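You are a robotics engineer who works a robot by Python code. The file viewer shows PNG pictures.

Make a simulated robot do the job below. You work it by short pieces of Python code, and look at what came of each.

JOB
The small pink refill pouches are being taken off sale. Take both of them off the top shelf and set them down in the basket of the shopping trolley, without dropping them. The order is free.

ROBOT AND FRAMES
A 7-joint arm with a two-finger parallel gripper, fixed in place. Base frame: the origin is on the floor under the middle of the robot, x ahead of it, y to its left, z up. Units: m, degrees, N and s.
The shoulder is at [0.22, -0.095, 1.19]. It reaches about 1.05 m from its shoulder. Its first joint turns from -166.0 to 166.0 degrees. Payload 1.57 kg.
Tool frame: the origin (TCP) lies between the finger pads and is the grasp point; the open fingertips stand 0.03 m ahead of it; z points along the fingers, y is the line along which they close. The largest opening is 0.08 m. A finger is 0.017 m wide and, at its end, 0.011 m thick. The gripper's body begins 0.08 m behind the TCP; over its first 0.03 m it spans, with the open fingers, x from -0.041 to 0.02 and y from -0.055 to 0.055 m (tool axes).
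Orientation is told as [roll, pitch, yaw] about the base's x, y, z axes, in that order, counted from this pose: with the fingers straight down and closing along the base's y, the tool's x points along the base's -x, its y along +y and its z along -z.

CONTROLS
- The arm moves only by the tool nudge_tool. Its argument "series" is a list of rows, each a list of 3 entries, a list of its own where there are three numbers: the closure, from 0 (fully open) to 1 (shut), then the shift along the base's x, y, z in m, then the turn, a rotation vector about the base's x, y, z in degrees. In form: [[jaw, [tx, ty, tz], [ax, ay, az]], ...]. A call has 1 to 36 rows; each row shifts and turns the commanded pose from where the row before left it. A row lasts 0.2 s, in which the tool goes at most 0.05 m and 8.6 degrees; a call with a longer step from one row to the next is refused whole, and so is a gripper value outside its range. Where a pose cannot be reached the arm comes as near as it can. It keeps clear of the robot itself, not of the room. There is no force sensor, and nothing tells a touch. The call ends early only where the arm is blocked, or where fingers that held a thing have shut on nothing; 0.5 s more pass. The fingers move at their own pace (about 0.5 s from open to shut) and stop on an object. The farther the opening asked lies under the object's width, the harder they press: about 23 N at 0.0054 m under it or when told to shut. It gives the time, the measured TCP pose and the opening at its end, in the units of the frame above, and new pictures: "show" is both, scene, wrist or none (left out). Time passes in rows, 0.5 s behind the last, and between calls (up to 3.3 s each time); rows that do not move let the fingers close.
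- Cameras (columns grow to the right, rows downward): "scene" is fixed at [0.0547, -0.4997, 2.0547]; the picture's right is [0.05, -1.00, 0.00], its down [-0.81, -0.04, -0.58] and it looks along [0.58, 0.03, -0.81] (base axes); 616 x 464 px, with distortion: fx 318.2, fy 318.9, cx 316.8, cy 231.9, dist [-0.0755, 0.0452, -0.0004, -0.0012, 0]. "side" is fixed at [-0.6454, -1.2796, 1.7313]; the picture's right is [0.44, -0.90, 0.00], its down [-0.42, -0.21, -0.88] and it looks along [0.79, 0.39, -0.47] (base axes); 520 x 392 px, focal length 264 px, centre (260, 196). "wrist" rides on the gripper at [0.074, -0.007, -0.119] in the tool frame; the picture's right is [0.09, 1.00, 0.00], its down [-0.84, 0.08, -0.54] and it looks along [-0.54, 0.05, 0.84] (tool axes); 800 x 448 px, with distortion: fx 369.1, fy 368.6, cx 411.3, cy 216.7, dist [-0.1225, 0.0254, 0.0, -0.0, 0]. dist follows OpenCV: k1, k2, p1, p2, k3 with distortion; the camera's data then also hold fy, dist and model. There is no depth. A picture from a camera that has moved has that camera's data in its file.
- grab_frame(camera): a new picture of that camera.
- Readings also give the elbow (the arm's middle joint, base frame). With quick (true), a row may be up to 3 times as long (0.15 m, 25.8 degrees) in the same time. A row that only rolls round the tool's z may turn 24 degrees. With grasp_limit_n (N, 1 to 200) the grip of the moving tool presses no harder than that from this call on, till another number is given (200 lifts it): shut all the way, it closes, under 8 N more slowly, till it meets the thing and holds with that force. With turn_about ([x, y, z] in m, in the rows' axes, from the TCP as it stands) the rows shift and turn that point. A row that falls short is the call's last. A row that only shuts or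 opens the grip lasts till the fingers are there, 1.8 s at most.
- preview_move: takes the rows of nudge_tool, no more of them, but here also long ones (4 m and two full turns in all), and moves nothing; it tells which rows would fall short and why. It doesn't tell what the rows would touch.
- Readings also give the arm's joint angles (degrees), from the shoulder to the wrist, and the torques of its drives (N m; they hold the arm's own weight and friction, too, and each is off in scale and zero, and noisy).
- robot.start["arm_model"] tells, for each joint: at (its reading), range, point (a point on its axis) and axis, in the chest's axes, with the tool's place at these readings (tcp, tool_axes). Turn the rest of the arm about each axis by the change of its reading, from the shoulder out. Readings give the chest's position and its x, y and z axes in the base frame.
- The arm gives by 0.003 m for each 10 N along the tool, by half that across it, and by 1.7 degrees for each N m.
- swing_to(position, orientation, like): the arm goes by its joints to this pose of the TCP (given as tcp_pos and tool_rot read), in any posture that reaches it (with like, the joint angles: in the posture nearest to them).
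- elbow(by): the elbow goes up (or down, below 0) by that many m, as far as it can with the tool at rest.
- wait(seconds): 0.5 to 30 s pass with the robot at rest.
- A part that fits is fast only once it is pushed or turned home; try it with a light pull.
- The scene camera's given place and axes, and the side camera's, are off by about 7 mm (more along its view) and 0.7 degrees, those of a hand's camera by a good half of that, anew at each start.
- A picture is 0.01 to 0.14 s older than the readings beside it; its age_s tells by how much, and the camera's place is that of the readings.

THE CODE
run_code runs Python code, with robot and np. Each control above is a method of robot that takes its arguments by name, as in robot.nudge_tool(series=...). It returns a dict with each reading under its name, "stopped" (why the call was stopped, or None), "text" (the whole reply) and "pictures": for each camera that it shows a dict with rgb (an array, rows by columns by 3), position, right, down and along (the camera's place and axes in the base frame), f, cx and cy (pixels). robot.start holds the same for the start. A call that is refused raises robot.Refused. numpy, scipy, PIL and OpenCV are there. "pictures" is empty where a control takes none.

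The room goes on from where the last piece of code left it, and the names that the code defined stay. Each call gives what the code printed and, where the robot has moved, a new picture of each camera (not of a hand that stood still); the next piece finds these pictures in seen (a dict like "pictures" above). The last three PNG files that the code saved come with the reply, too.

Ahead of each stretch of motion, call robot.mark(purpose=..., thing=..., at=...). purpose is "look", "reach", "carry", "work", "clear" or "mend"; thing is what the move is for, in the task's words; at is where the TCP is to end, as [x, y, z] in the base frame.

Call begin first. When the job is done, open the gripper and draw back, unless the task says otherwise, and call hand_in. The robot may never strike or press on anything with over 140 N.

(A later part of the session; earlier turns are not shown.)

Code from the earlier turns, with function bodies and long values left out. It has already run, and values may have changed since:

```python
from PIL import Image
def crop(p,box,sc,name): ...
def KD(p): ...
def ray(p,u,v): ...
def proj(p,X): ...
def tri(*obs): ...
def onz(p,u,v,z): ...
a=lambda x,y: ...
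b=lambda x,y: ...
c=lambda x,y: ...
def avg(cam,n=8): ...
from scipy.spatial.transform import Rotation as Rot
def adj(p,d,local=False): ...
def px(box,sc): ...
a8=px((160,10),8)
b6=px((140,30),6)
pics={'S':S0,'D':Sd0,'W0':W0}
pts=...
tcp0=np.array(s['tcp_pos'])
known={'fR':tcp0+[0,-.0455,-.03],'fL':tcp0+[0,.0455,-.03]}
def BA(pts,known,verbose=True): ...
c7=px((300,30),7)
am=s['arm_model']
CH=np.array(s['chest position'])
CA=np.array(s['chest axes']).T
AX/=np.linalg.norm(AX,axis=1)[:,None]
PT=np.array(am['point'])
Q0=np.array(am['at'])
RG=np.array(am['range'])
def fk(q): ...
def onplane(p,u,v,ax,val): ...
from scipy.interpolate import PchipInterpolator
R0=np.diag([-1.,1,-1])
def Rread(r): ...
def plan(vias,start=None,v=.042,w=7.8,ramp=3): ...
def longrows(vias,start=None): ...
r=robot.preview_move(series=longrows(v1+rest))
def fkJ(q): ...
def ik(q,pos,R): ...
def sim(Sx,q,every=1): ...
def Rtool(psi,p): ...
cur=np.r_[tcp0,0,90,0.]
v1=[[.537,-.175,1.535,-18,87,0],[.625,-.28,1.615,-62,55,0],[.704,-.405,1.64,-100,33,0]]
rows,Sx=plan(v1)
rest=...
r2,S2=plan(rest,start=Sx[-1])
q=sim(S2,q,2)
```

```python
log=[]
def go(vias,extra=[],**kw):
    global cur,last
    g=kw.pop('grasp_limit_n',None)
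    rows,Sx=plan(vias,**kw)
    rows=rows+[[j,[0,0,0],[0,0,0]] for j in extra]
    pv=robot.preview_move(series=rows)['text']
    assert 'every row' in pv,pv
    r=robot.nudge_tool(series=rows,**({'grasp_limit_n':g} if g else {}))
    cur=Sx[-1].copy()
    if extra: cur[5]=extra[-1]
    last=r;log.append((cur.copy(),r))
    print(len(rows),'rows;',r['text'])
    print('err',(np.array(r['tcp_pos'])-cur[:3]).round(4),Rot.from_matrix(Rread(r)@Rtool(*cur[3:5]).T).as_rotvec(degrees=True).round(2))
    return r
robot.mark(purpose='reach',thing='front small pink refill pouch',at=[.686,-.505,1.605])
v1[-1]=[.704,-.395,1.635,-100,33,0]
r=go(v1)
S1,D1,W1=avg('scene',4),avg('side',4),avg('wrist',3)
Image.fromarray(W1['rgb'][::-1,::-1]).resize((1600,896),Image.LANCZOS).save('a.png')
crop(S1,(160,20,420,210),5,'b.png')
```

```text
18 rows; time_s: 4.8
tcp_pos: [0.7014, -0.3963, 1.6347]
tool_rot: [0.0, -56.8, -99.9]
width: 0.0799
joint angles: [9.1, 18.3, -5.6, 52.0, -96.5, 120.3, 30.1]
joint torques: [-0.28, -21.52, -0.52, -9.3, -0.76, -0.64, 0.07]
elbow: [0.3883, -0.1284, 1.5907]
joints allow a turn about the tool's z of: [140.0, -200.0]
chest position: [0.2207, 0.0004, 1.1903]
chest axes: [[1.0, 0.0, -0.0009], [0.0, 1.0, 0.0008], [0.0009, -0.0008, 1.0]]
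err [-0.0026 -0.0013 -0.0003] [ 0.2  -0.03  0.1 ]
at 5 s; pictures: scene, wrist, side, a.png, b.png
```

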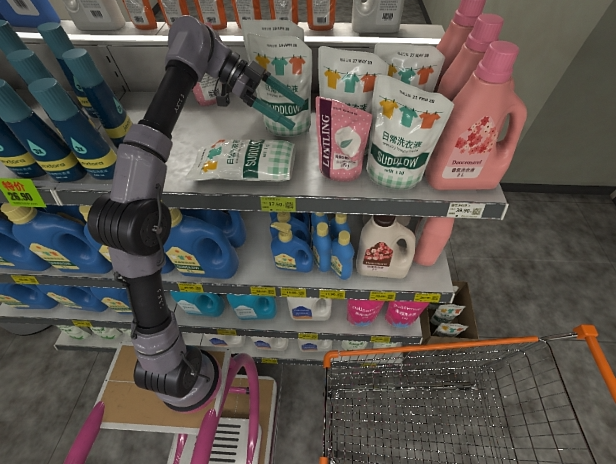

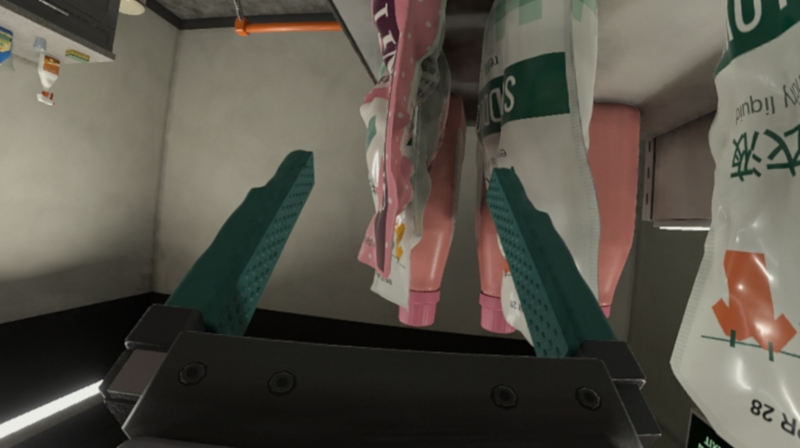

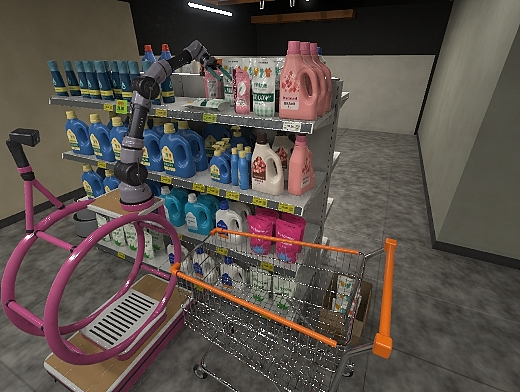

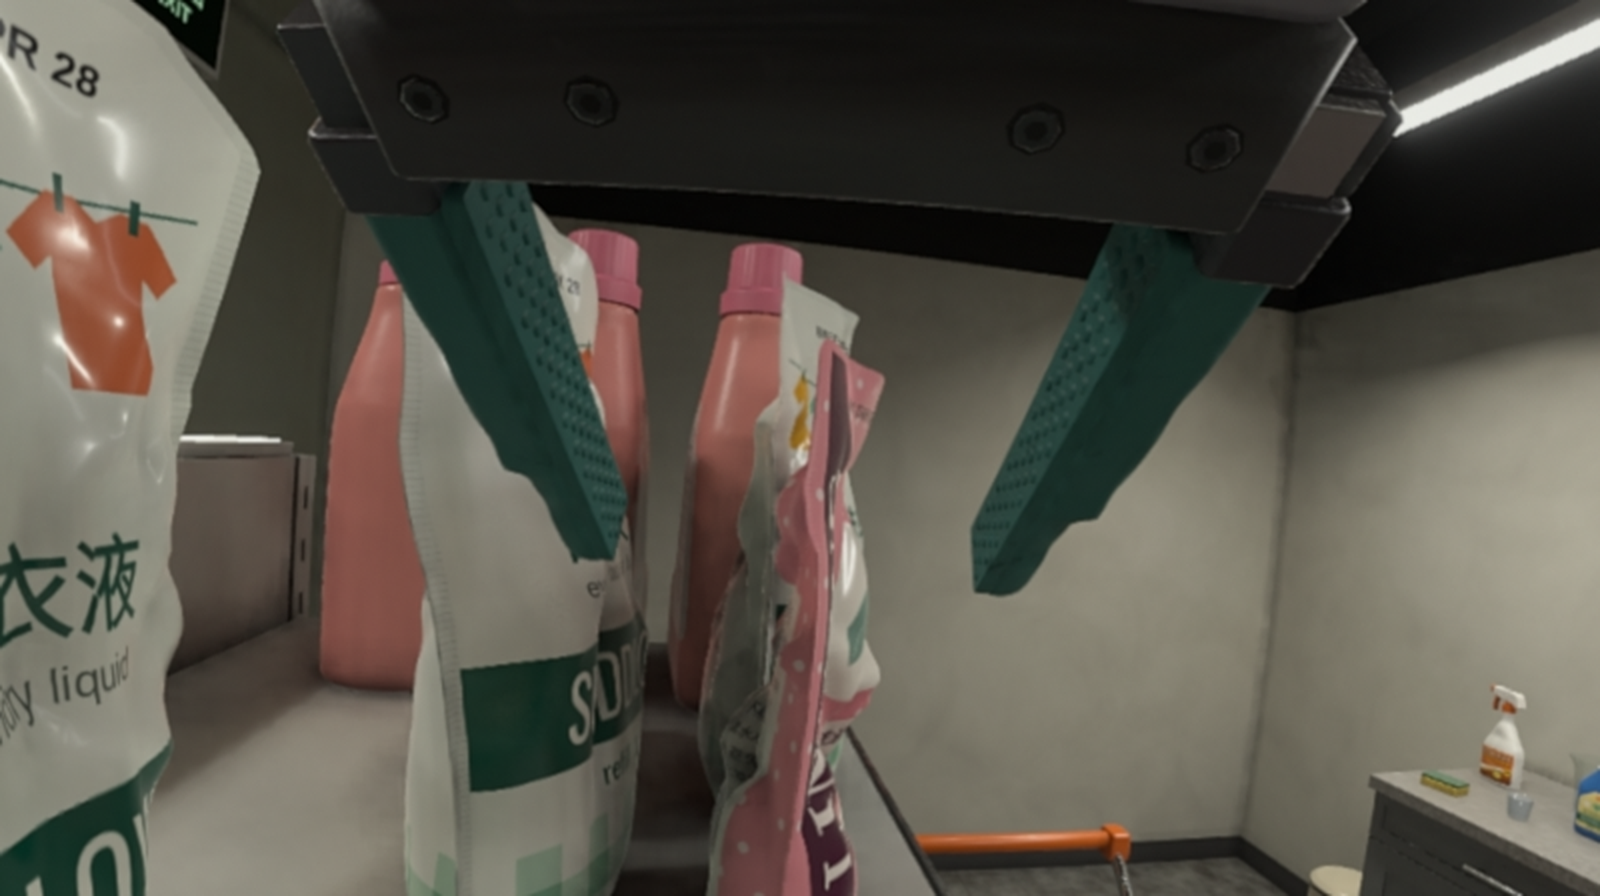

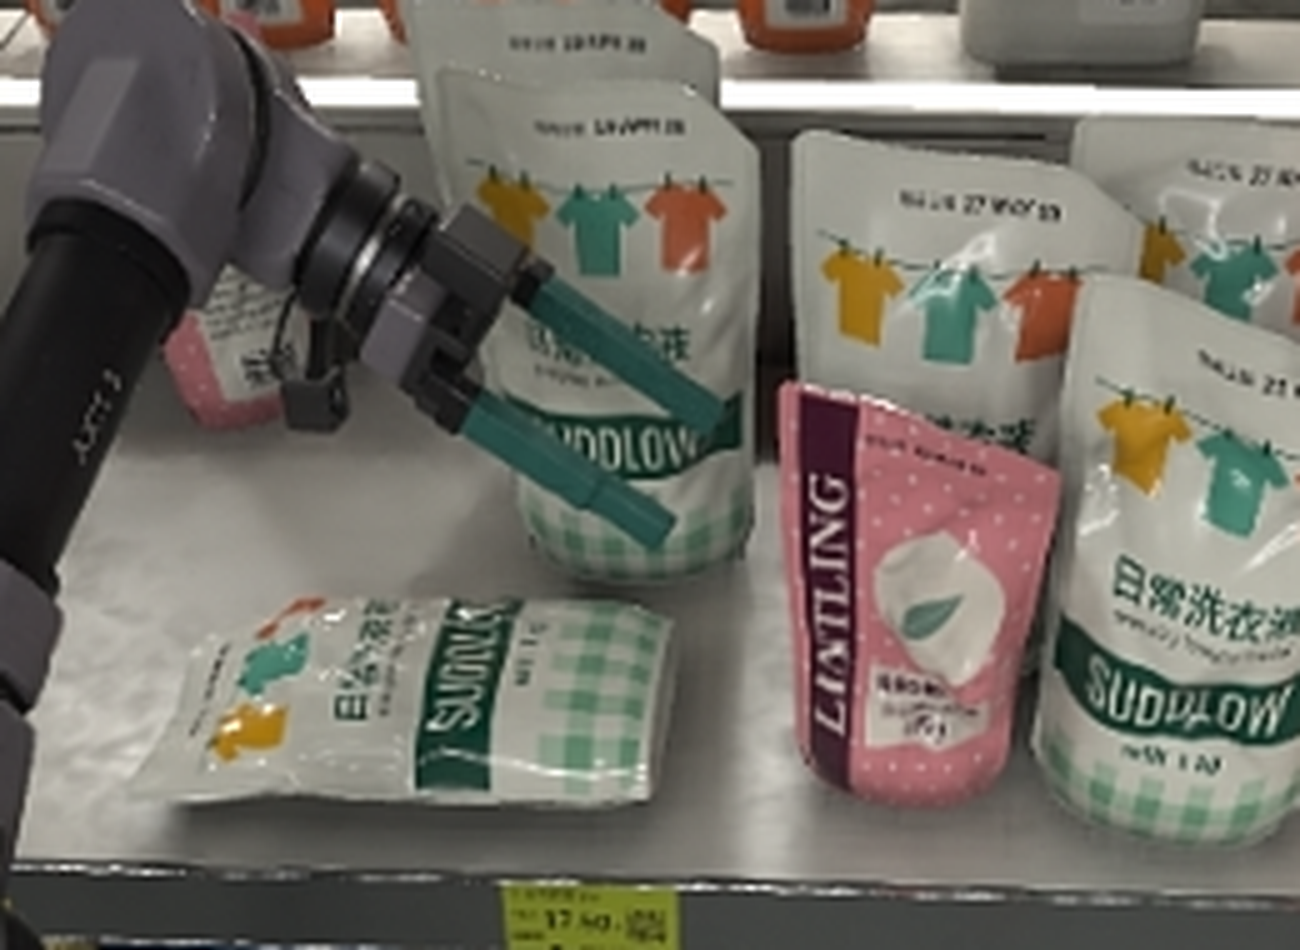

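```python
wf=lambda x,y:(799-(x/2-.5),447-(y/2-.5))
b5=px((160,20),5)
pics['W1']=W1
T1=np.array(r['tcp_pos']);R1=Rread(r)
pts['f1a']={'S':b5(665,533)};known['f1a']=T1+R1@[0,-.0455,.03]
pts['f1b']={'S':b5(718,420)};known['f1b']=T1+R1@[0,.0435,.03]
pts['fTL']['W1']=wf(826,339)
pts['rTL']={'S':c7(535,312),'W1':wf(785,277)}
pts['fTc']={'S':c7(410,548),'W1':wf(884,375)}
pts['midN']={'S':a8(1215,322),'W1':wf(260,168)}
pts['midO']={'S':a8(1135,515),'W1':wf(150,394)}
pts['cap1']={'S':(502,47),'W1':wf(766,247),'D':b6(925,67)}
pts['handle']={'S':(586,330),'W1':wf(1116,836),'D':(150+1205/5-.5,200+213/5-.5)}
cal,C,X=BA(pts,known)
Sc,Dc=C['S'],C['D'];Wc=C['W1']
for uv in [(820,450),(822,560),(815,680),(795,800),(795,890)]: print('edge',onplane(Wc,*wf(*uv),1,-.465))
for uv in [(810,460),(850,460),(778,510),(860,510),(778,570),(868,570),(775,680),(880,680),(725,820),(843,820)]: print('mid',onplane(Wc,*wf(*uv),1,-.515))
```

```text
fR [ 0.5284 -0.1964  1.4203] {'S': [0.0, -0.4], 'D': [0.0, 0.1]}
fL [ 0.5296 -0.1058  1.4194] {'S': [-0.0, -0.2], 'D': [-0.0, -0.2]}
tagTL [ 0.5943 -0.3207  1.4455] {'S': [-0.3, -0.1], 'D': [0.3, 0.6], 'W0': [-0.3, -0.0]}
tagBL [ 0.5794 -0.3209  1.4058] {'S': [-0.1, -0.1], 'D': [-0.1, 0.6], 'W0': [-0.2, 0.1]}
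tagTR [ 0.5916 -0.4126  1.4481] {'S': [0.1, -0.1], 'D': [-0.3, 0.1]}
tagBR [ 0.5782 -0.4127  1.4078] {'S': [0.0, -0.0], 'D': [-0.1, 0.1]}
tag2TL [0.5887 0.0269 1.4546] {'S': [-0.0, 0.1], 'W0': [-0.1, 0.2]}
fTL [ 0.687  -0.4618  1.6739] {'S': [0.1, 0.3], 'D': [-0.5, -0.3], 'W1': [0.5, 0.2]}
fTR [ 0.6606 -0.5834  1.6508] {'S': [-0.1, 0.1], 'D': [0.4, -0.3]}
bTR [ 1.0777 -0.1306  1.6719] {'S': [0.0, -0.0], 'D': [-0.0, 0.0]}
bTL [ 1.0161 -0.0232  1.6486] {'S': [-0.1, 0.1], 'D': [0.7, -0.3]}
bLabTL [ 1.0004 -0.0668  1.5905] {'S': [-0.0, 0.0], 'D': [0.0, -0.0]}
bLabTR [ 1.0541 -0.1147  1.5899] {'S': [-0.1, 0.1], 'D': [0.3, -0.2]}
bBar [ 0.9969 -0.1109  1.4926] {'S': [0.0, -0.0], 'D': [-0.1, 0.0]}
shirtO [ 0.6302 -0.6998  1.6624] {'S': [0.0, -0.0], 'D': [-0.0, 0.0]}
shirtY [ 0.6676 -0.6173  1.6637] {'S': [-0.0, 0.0], 'D': [0.0, -0.0]}
shirtY2 [ 0.8537 -0.3176  1.661 ] {'S': [0.1, -0.1], 'D': [-0.2, 0.2]}
railF0 [ 0.3614 -0.5559  0.8651] {'S': [-0.2, 0.2], 'D': [0.7, -0.2]}
railF1 [ 0.4216 -1.2713  0.9277] {'S': [-0.2, 0.2], 'D': [0.4, -0.2]}
cornF [ 0.3111 -0.5139  0.8662] {'S': [0.0, -0.0], 'D': [-0.0, 0.0]}
cornN [ 0.0436 -0.5128  0.8609] {'S': [0.2, -0.2], 'D': [-0.5, 0.1]}
pR [ 0.5293 -0.1927  1.421 ] {'W0': [0.3, 0.3]}
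pL [ 0.5306 -0.1115  1.421 ] {'W0': [0.1, 0.1]}
f1a [ 0.6527 -0.4112  1.6193] {'S': [0.2, 0.1]}
f1b [ 0.7408 -0.4282  1.62  ] {'S': [0.0, 0.2]}
rTL [ 0.6873 -0.5847  1.7253] {'S': [0.1, 0.5], 'W1': [0.7, 6.2]}
fTc [ 0.6456 -0.5517  1.6752] {'S': [0.0, -0.1], 'W1': [-0.3, -0.5]}
midN [ 0.8382 -0.4439  1.7031] {'S': [0.0, 0.0], 'W1': [0.0, 0.0]}
midO [ 0.8416 -0.4168  1.6428] {'S': [-0.1, -0.7], 'W1': [-0.3, -0.7]}
cap1 [ 0.6763 -0.8075  1.7919] {'S': [-0.0, -0.2], 'W1': [-0.9, -1.7], 'D': [0.1, 0.1]}
handle [ 0.4277 -1.3862  1.0184] {'S': [0.3, 0.0], 'W1': [134.9, -1.1], 'D': [-0.4, 0.0]}
[-1.  -0.2 -0.5 -0.3 -0.2  0.4 -0.2  0.2  0.4 -0.1  0.9  0.2  1.3  0.6 -0.6  0.8  0.7  0.5]
edge [ 0.686 -0.465  1.642]
edge [ 0.682 -0.465  1.61 ]
edge [ 0.682 -0.465  1.575]
edge [ 0.685 -0.465  1.537]
edge [ 0.682 -0.465  1.508]
mid [ 0.68  -0.515  1.639]
mid [ 0.665 -0.515  1.64 ]
mid [ 0.69  -0.515  1.62 ]
mid [ 0.66  -0.515  1.622]
mid [ 0.688 -0.515  1.599]
mid [ 0.656 -0.515  1.6  ]
mid [ 0.686 -0.515  1.558]
mid [ 0.648 -0.515  1.56 ]
mid [ 0.701 -0.515  1.504]
mid [ 0.657 -0.515  1.505]
at 5 s; pictures: none, as the robot has not moved
```

```python
del pts['handle']['W1'],pts['rTL']
cal,C,X=BA(pts,known,False);Sc,Dc=C['S'],C['D']
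print(X['fTL'],onplane(C['W1'],*wf(823,570),1,-.515))
cur[:3]=r['tcp_pos']
robot.mark(purpose='reach',thing='front small pink refill pouch',at=[.675,-.506,1.607])
r=go([[.675,-.506,1.607,-101,33,.1]],extra=[.1,1,1],v=.035)
S2=avg('scene',3)
crop(S2,(220,40,440,210),6,'b.png')
```

```text
[-0.2 -0.3 -0.2 -0.2 -0.7  0.1 -0.1  0.3  0.5  0.   0.9 -0.   1.4  0.6 -0.6  0.5 -0.2  0. ]
[ 0.68673344 -0.46180681  1.67419066] [ 0.671 -0.515  1.6  ]
9 rows; time_s: 7.2
tcp_pos: [0.6753, -0.5058, 1.6085]
tool_rot: [-0.2, -56.9, -100.8]
width: 0.0037
joint angles: [21.1, 19.0, -5.5, 55.1, -85.6, 105.1, 35.4]
joint torques: [-0.41, -22.19, -0.45, -10.68, -0.8, -0.64, 0.07]
elbow: [0.3867, -0.1619, 1.5881]
joints allow a turn about the tool's z of: [130.0, -200.0]
chest position: [0.2207, 0.0001, 1.1903]
chest axes: [[1.0, 0.0, -0.0009], [0.0, 1.0, 0.001], [0.0009, -0.001, 1.0]]
err [0.0003 0.0002 0.0015] [0.12 0.09 0.03]
at 8 s; pictures: scene, wrist, side, b.png
```

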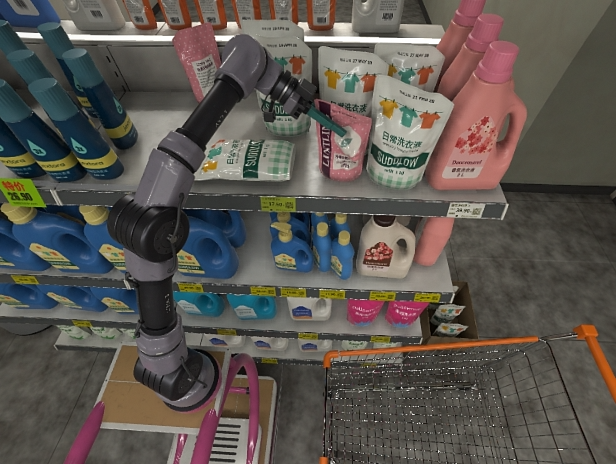

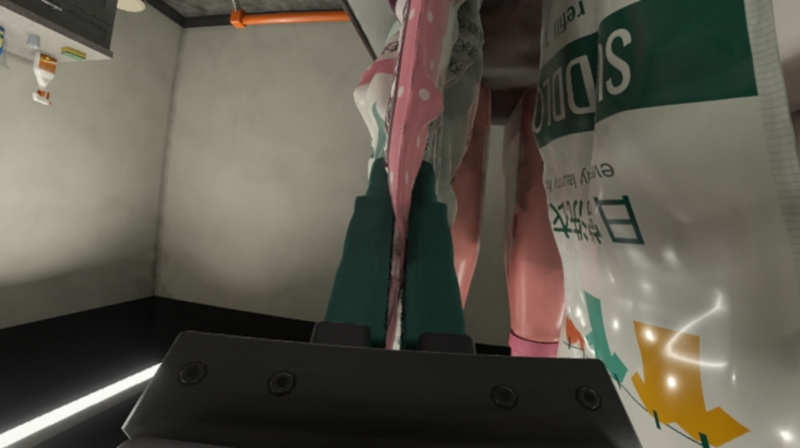

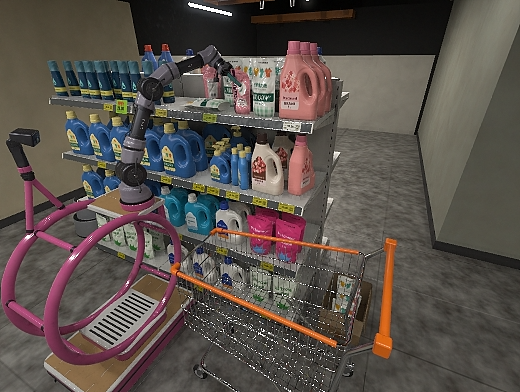

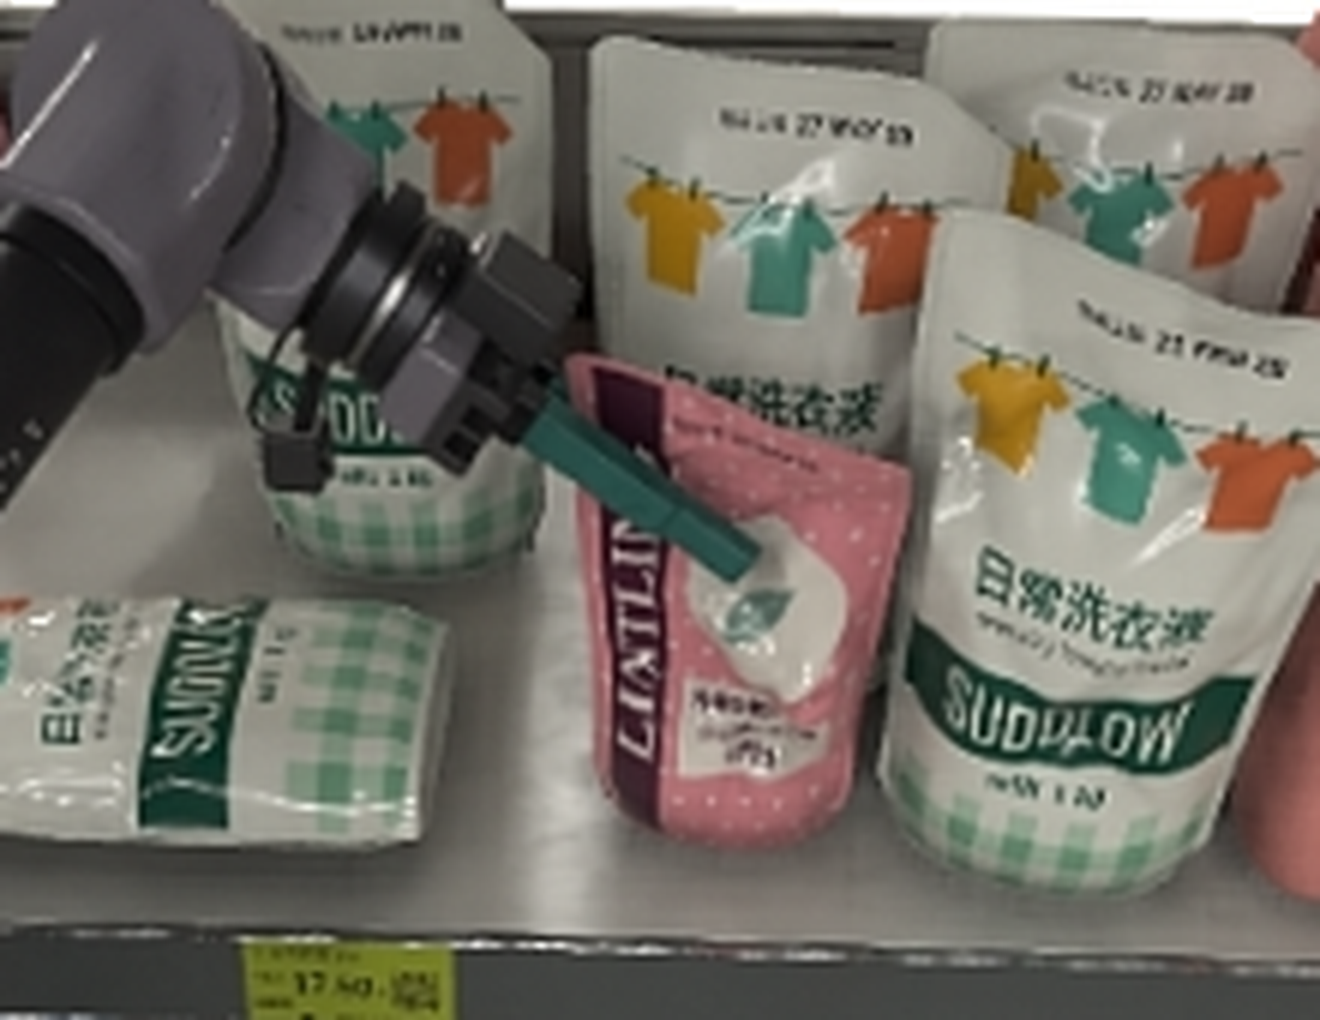

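```python
robot.mark(purpose='carry',thing='front small pink refill pouch',at=[.25,-.89,.60])
r=go([[.674,-.502,1.63,-101,33,1],[.658,-.493,1.65,-101,33,1]],v=.025,ramp=2)
S3,D3=avg('scene',3),avg('side',3)
crop(S3,(220,40,440,210),6,'b.png');crop(D3,(190,40,290,130),10,'a.png')
```

```text
4 rows; time_s: 9.2
tcp_pos: [0.6584, -0.4921, 1.651]
tool_rot: [-0.2, -56.7, -100.6]
width: 0.0035
joint angles: [19.5, 18.9, -7.8, 48.2, -87.3, 111.0, 26.7]
joint torques: [-0.17, -24.23, -1.28, -11.87, -1.77, -1.42, 0.04]
elbow: [0.388, -0.1622, 1.5855]
joints allow a turn about the tool's z of: [140.0, -200.0]
chest position: [0.2208, -0.0, 1.1903]
chest axes: [[1.0, 0.0, -0.001], [0.0, 1.0, 0.0011], [0.001, -0.0011, 1.0]]
err [0.0004 0.0009 0.001 ] [0.32 0.05 0.23]
at 10 s; pictures: scene, wrist, side, b.png, a.png
```

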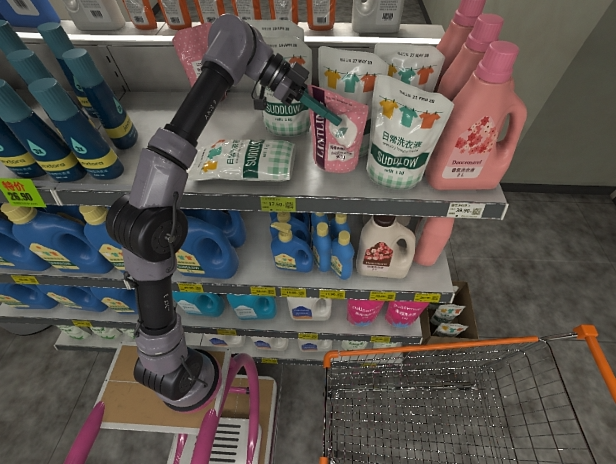

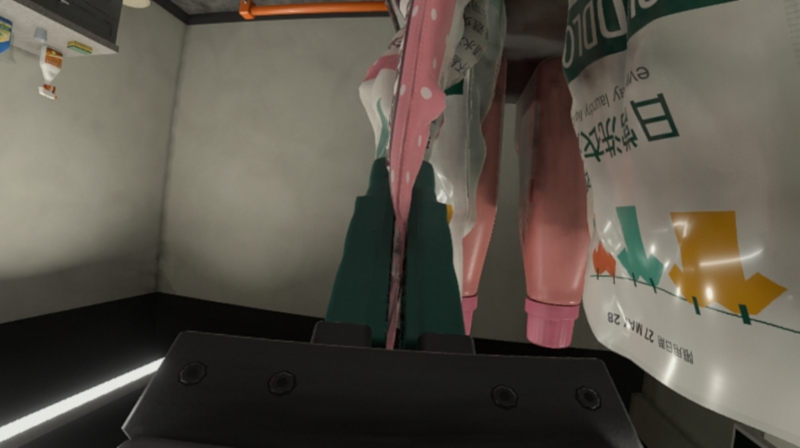

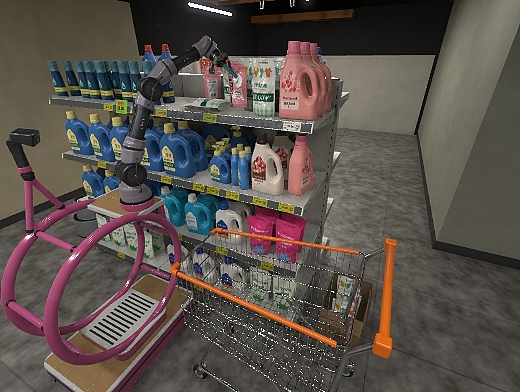

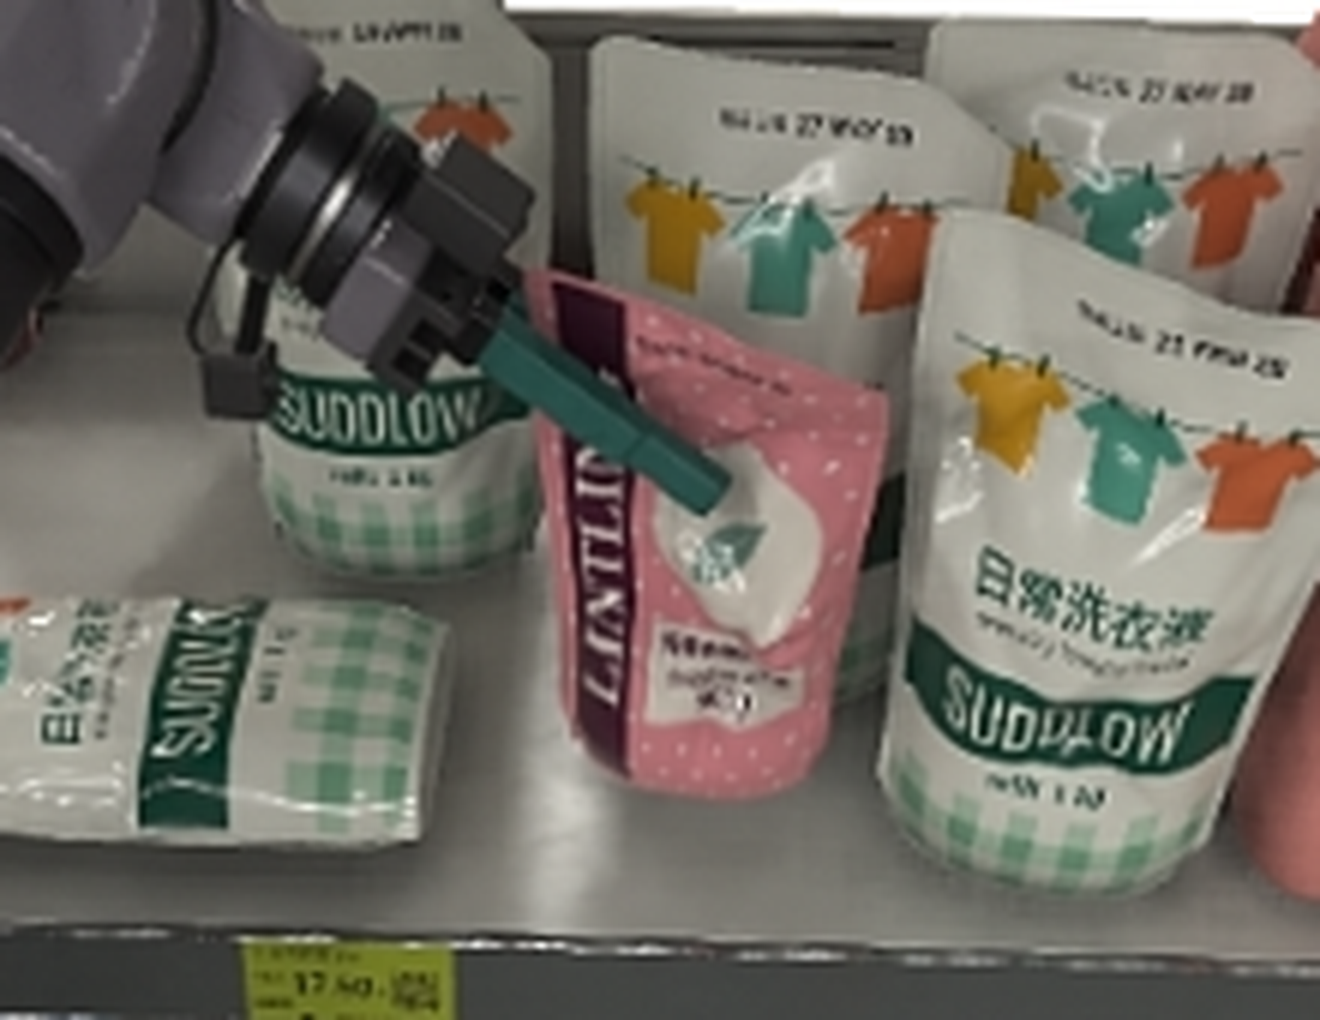

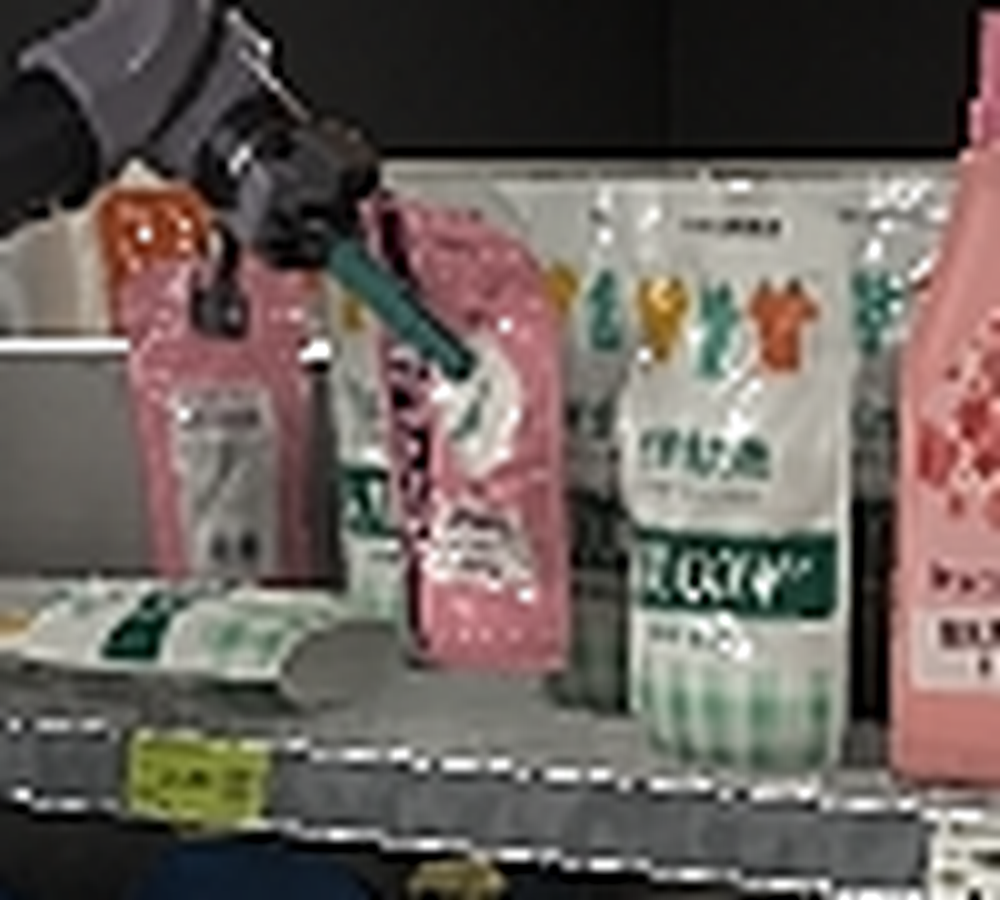

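```python
v2=[[.53,-.54,1.65,-101,33,1],[.41,-.77,1.56,-95,34,1],[.30,-.90,1.33,-87,35,1],[.265,-.89,1.0,-87,38,1]]
rows,Sx=plan(v2);print(len(rows));sim(Sx,r['joint angles'],3)
print(robot.preview_move(series=rows+longrows([[.265,-.87,.59,-87,41,1]],Sx[-1]))['text'])
r=go(v2)
S4,D4,W4=avg('scene',3),avg('side',3),avg('wrist',3);r4=r
Image.fromarray(W4['rgb'][::-1,::-1]).resize((1600,896),Image.LANCZOS).save('a.png')
crop(S4,(310,290,550,464),6,'b.png');crop(D4,(200,160,360,300),8,'c.png')
```

```text
27
0 [   0.66   -0.49    1.65 -101.     33.  ] [ 20.  19.  -8.  49. -87. 110.  28.] e0.000 elb [ 0.39 -0.16  1.59] wr [ 0.694 -0.308  1.773]
3 [   0.58   -0.51    1.65 -101.     33.  ] [ 25.   9.  -7.  63. -82. 100.  32.] e0.000 elb [ 0.31 -0.14  1.61] wr [ 0.614 -0.329  1.773]
6 [   0.49   -0.6     1.64 -100.19   33.14] [ 36.   5. -12.  70. -68.  83.  31.] e0.000 elb [ 0.28 -0.14  1.62] wr [ 0.521 -0.41   1.762]
9 [  0.44  -0.7    1.6  -97.3   33.64] [ 48.  11. -16.  69. -50.  65.  25.] e0.000 elb [ 0.29 -0.19  1.61] wr [ 0.466 -0.518  1.723]
12 [  0.39  -0.8    1.53 -93.67  34.15] [ 61.  18. -14.  69. -33.  50.  17.] e0.000 elb [ 0.29 -0.25  1.59] wr [ 0.402 -0.612  1.661]
15 [  0.34  -0.87   1.44 -89.48  34.51] [ 73.  24.  -8.  73. -19.  34.   8.] e0.000 elb [ 0.28 -0.3   1.57] wr [ 0.337 -0.68   1.571]
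18 [  0.3   -0.9    1.33 -87.    34.99] [ 82.  29.  -2.  80. -12.  18.   5.] e0.000 elb [ 0.25 -0.34  1.55] wr [ 0.291 -0.716  1.46 ]
21 [  0.28  -0.9    1.21 -87.    35.9 ] [84. 35. -2. 89. -8.  2.  9.] e0.000 elb [ 0.25 -0.38  1.52] wr [ 0.27  -0.717  1.34 ]
24 [  0.27  -0.9    1.08 -87.    37.11] [ 84.  44.  -4.  93.  -4. -12.  12.] e0.000 elb [ 0.25 -0.42  1.47] wr [ 0.258 -0.716  1.219]
27 [  0.26  -0.89   1.   -87.    38.  ] [ 83.  52.  -5.  93.  -1. -20.  14.] e0.000 elb [ 0.26 -0.46  1.43] wr [ 0.256 -0.713  1.139]
every row is in reach
27 rows; time_s: 19.4
tcp_pos: [0.264, -0.8885, 1.0008]
tool_rot: [-0.4, -52.2, -86.7]
width: 0.0033
joint angles: [82.6, 50.9, -6.0, 94.4, -2.6, -20.5, 16.4]
joint torques: [-0.29, -37.29, -1.63, -10.15, 0.05, -1.44, 0.07]
elbow: [0.2604, -0.456, 1.4323]
joints allow a turn about the tool's z of: [280.0, -330.0]
chest position: [0.2229, -0.0039, 1.1894]
chest axes: [[1.0, 0.0, -0.0007], [0.0, 1.0, 0.0023], [0.0007, -0.0023, 1.0]]
err [-0.001   0.0015  0.0008] [-0.21  0.23 -0.02]
at 20 s; pictures: scene, wrist, side, a.png, b.png, c.png
```

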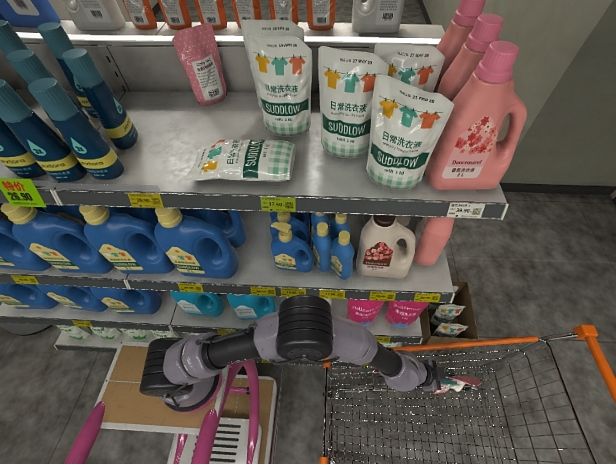

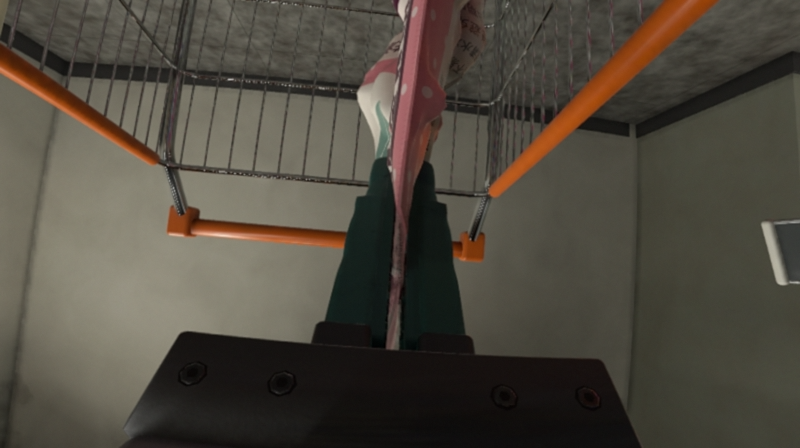

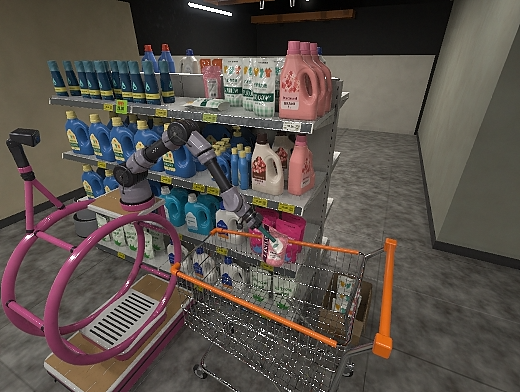

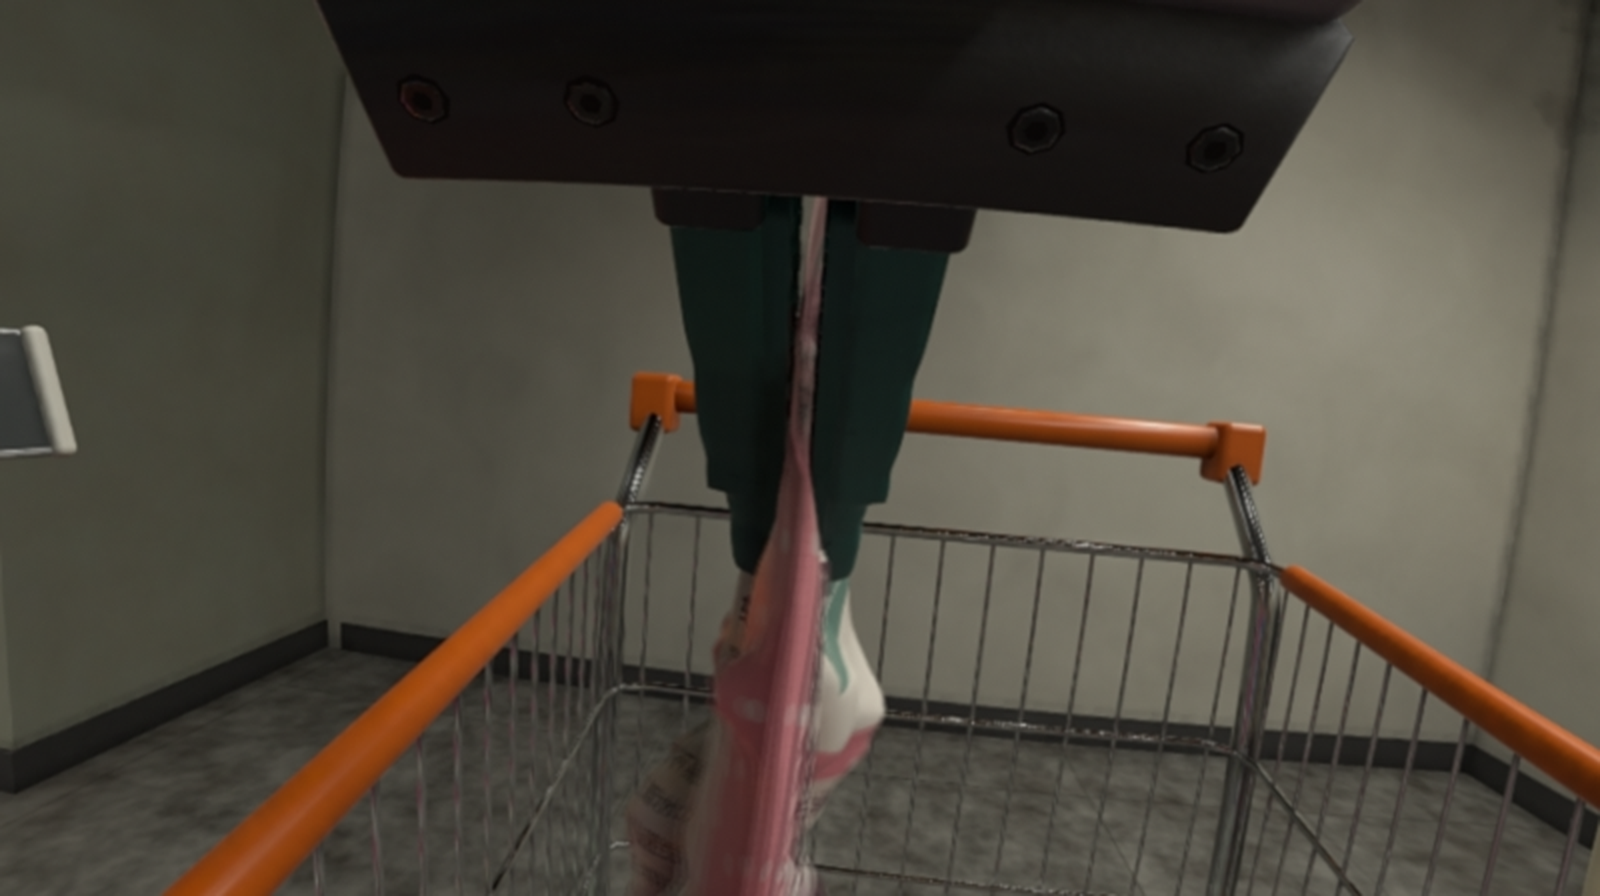

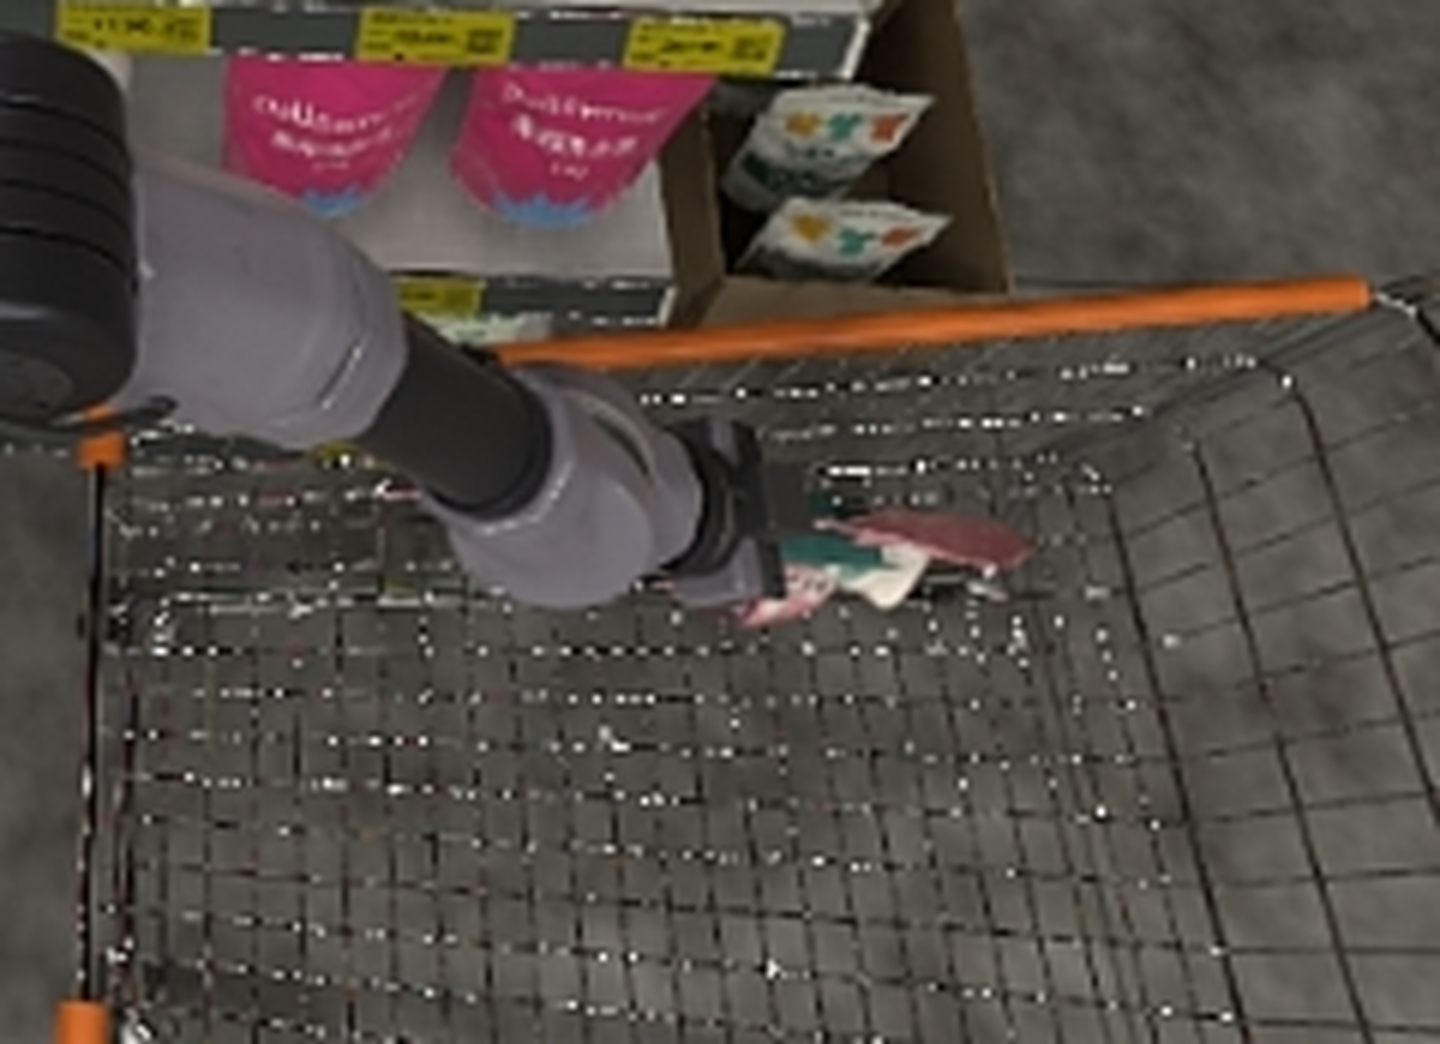

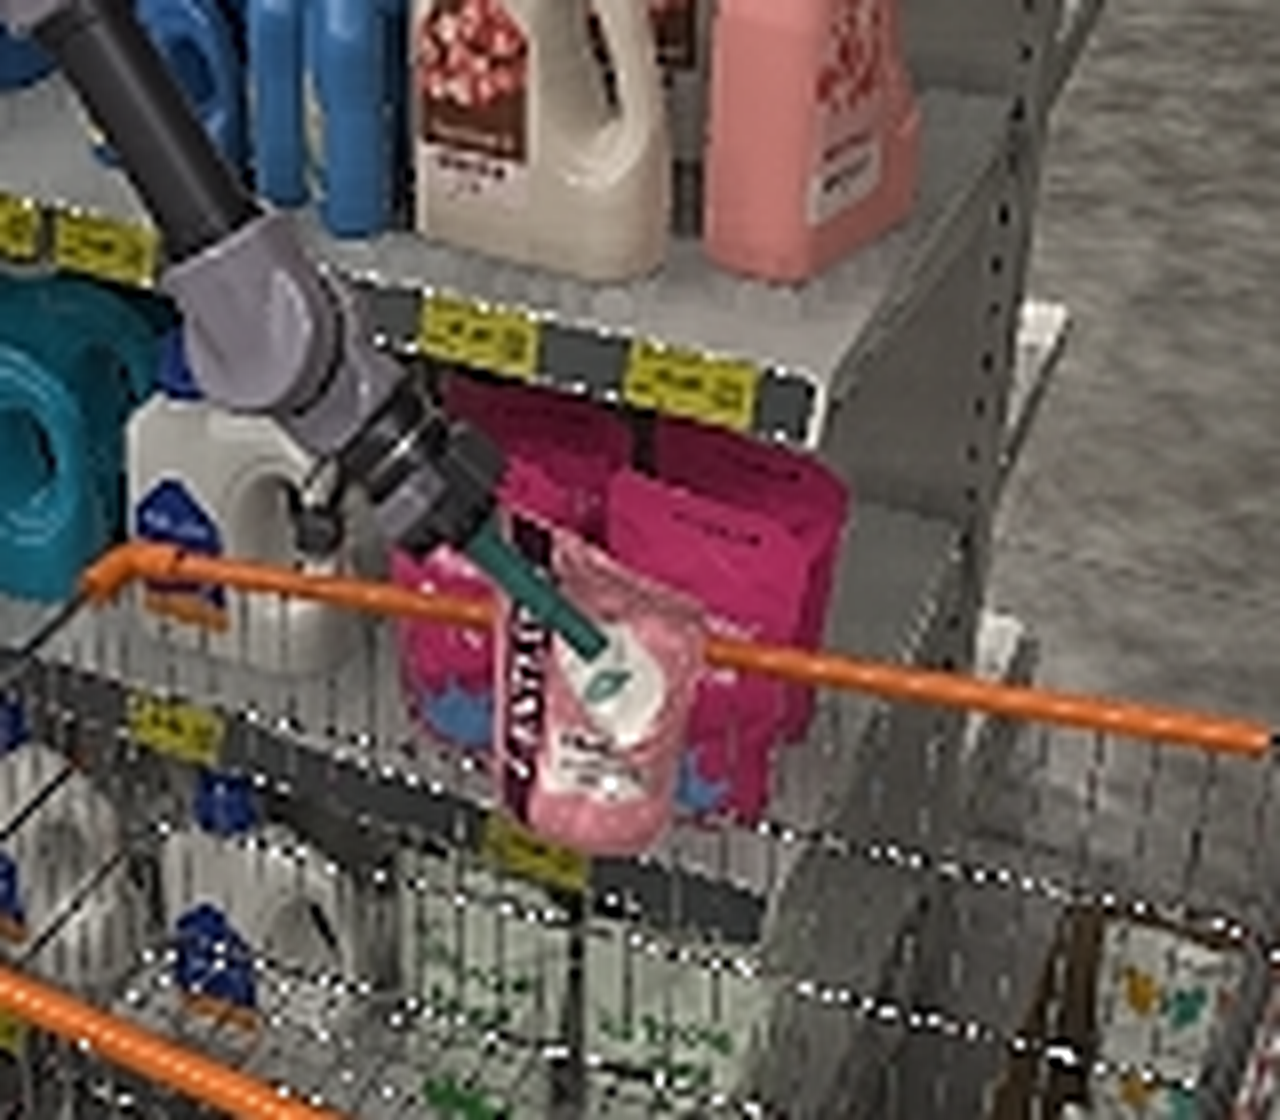

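```python
r=go([[.26,-.875,.675,-87,41,1]],ramp=4)
r5=r
S5,D5,W5=avg('scene',3),avg('side',3),avg('wrist',3)
def showw(W,n='a.png',g=1.0): Image.fromarray(np.clip(W['rgb'][::-1,::-1]*float(g),0,255).astype(np.uint8)).resize((1600,896),Image.LANCZOS).save(n)
showw(W5,g=1.5)
crop(S5,(310,290,550,464),6,'b.png');crop(D5,(180,200,360,360),8,'c.png')
```

```text
11 rows; time_s: 27.1
tcp_pos: [0.2623, -0.8724, 0.6751]
tool_rot: [0.1, -49.1, -87.1]
width: 0.0025
joint angles: [82.6, 87.1, -6.7, 73.0, 5.9, -33.8, 18.9]
joint torques: [-0.19, -39.49, -2.41, -7.51, 0.22, -1.37, 0.01]
elbow: [0.271, -0.5285, 1.1715]
joints allow a turn about the tool's z of: [260.0, -290.0]
chest position: [0.223, -0.0041, 1.1894]
chest axes: [[1.0, 0.0, -0.0007], [0.0, 1.0, 0.0024], [0.0007, -0.0024, 1.0]]
err [0.0023 0.0026 0.0001] [-0.1  -0.07 -0.02]
at 28 s; pictures: scene, wrist, side, a.png, b.png, c.png
```

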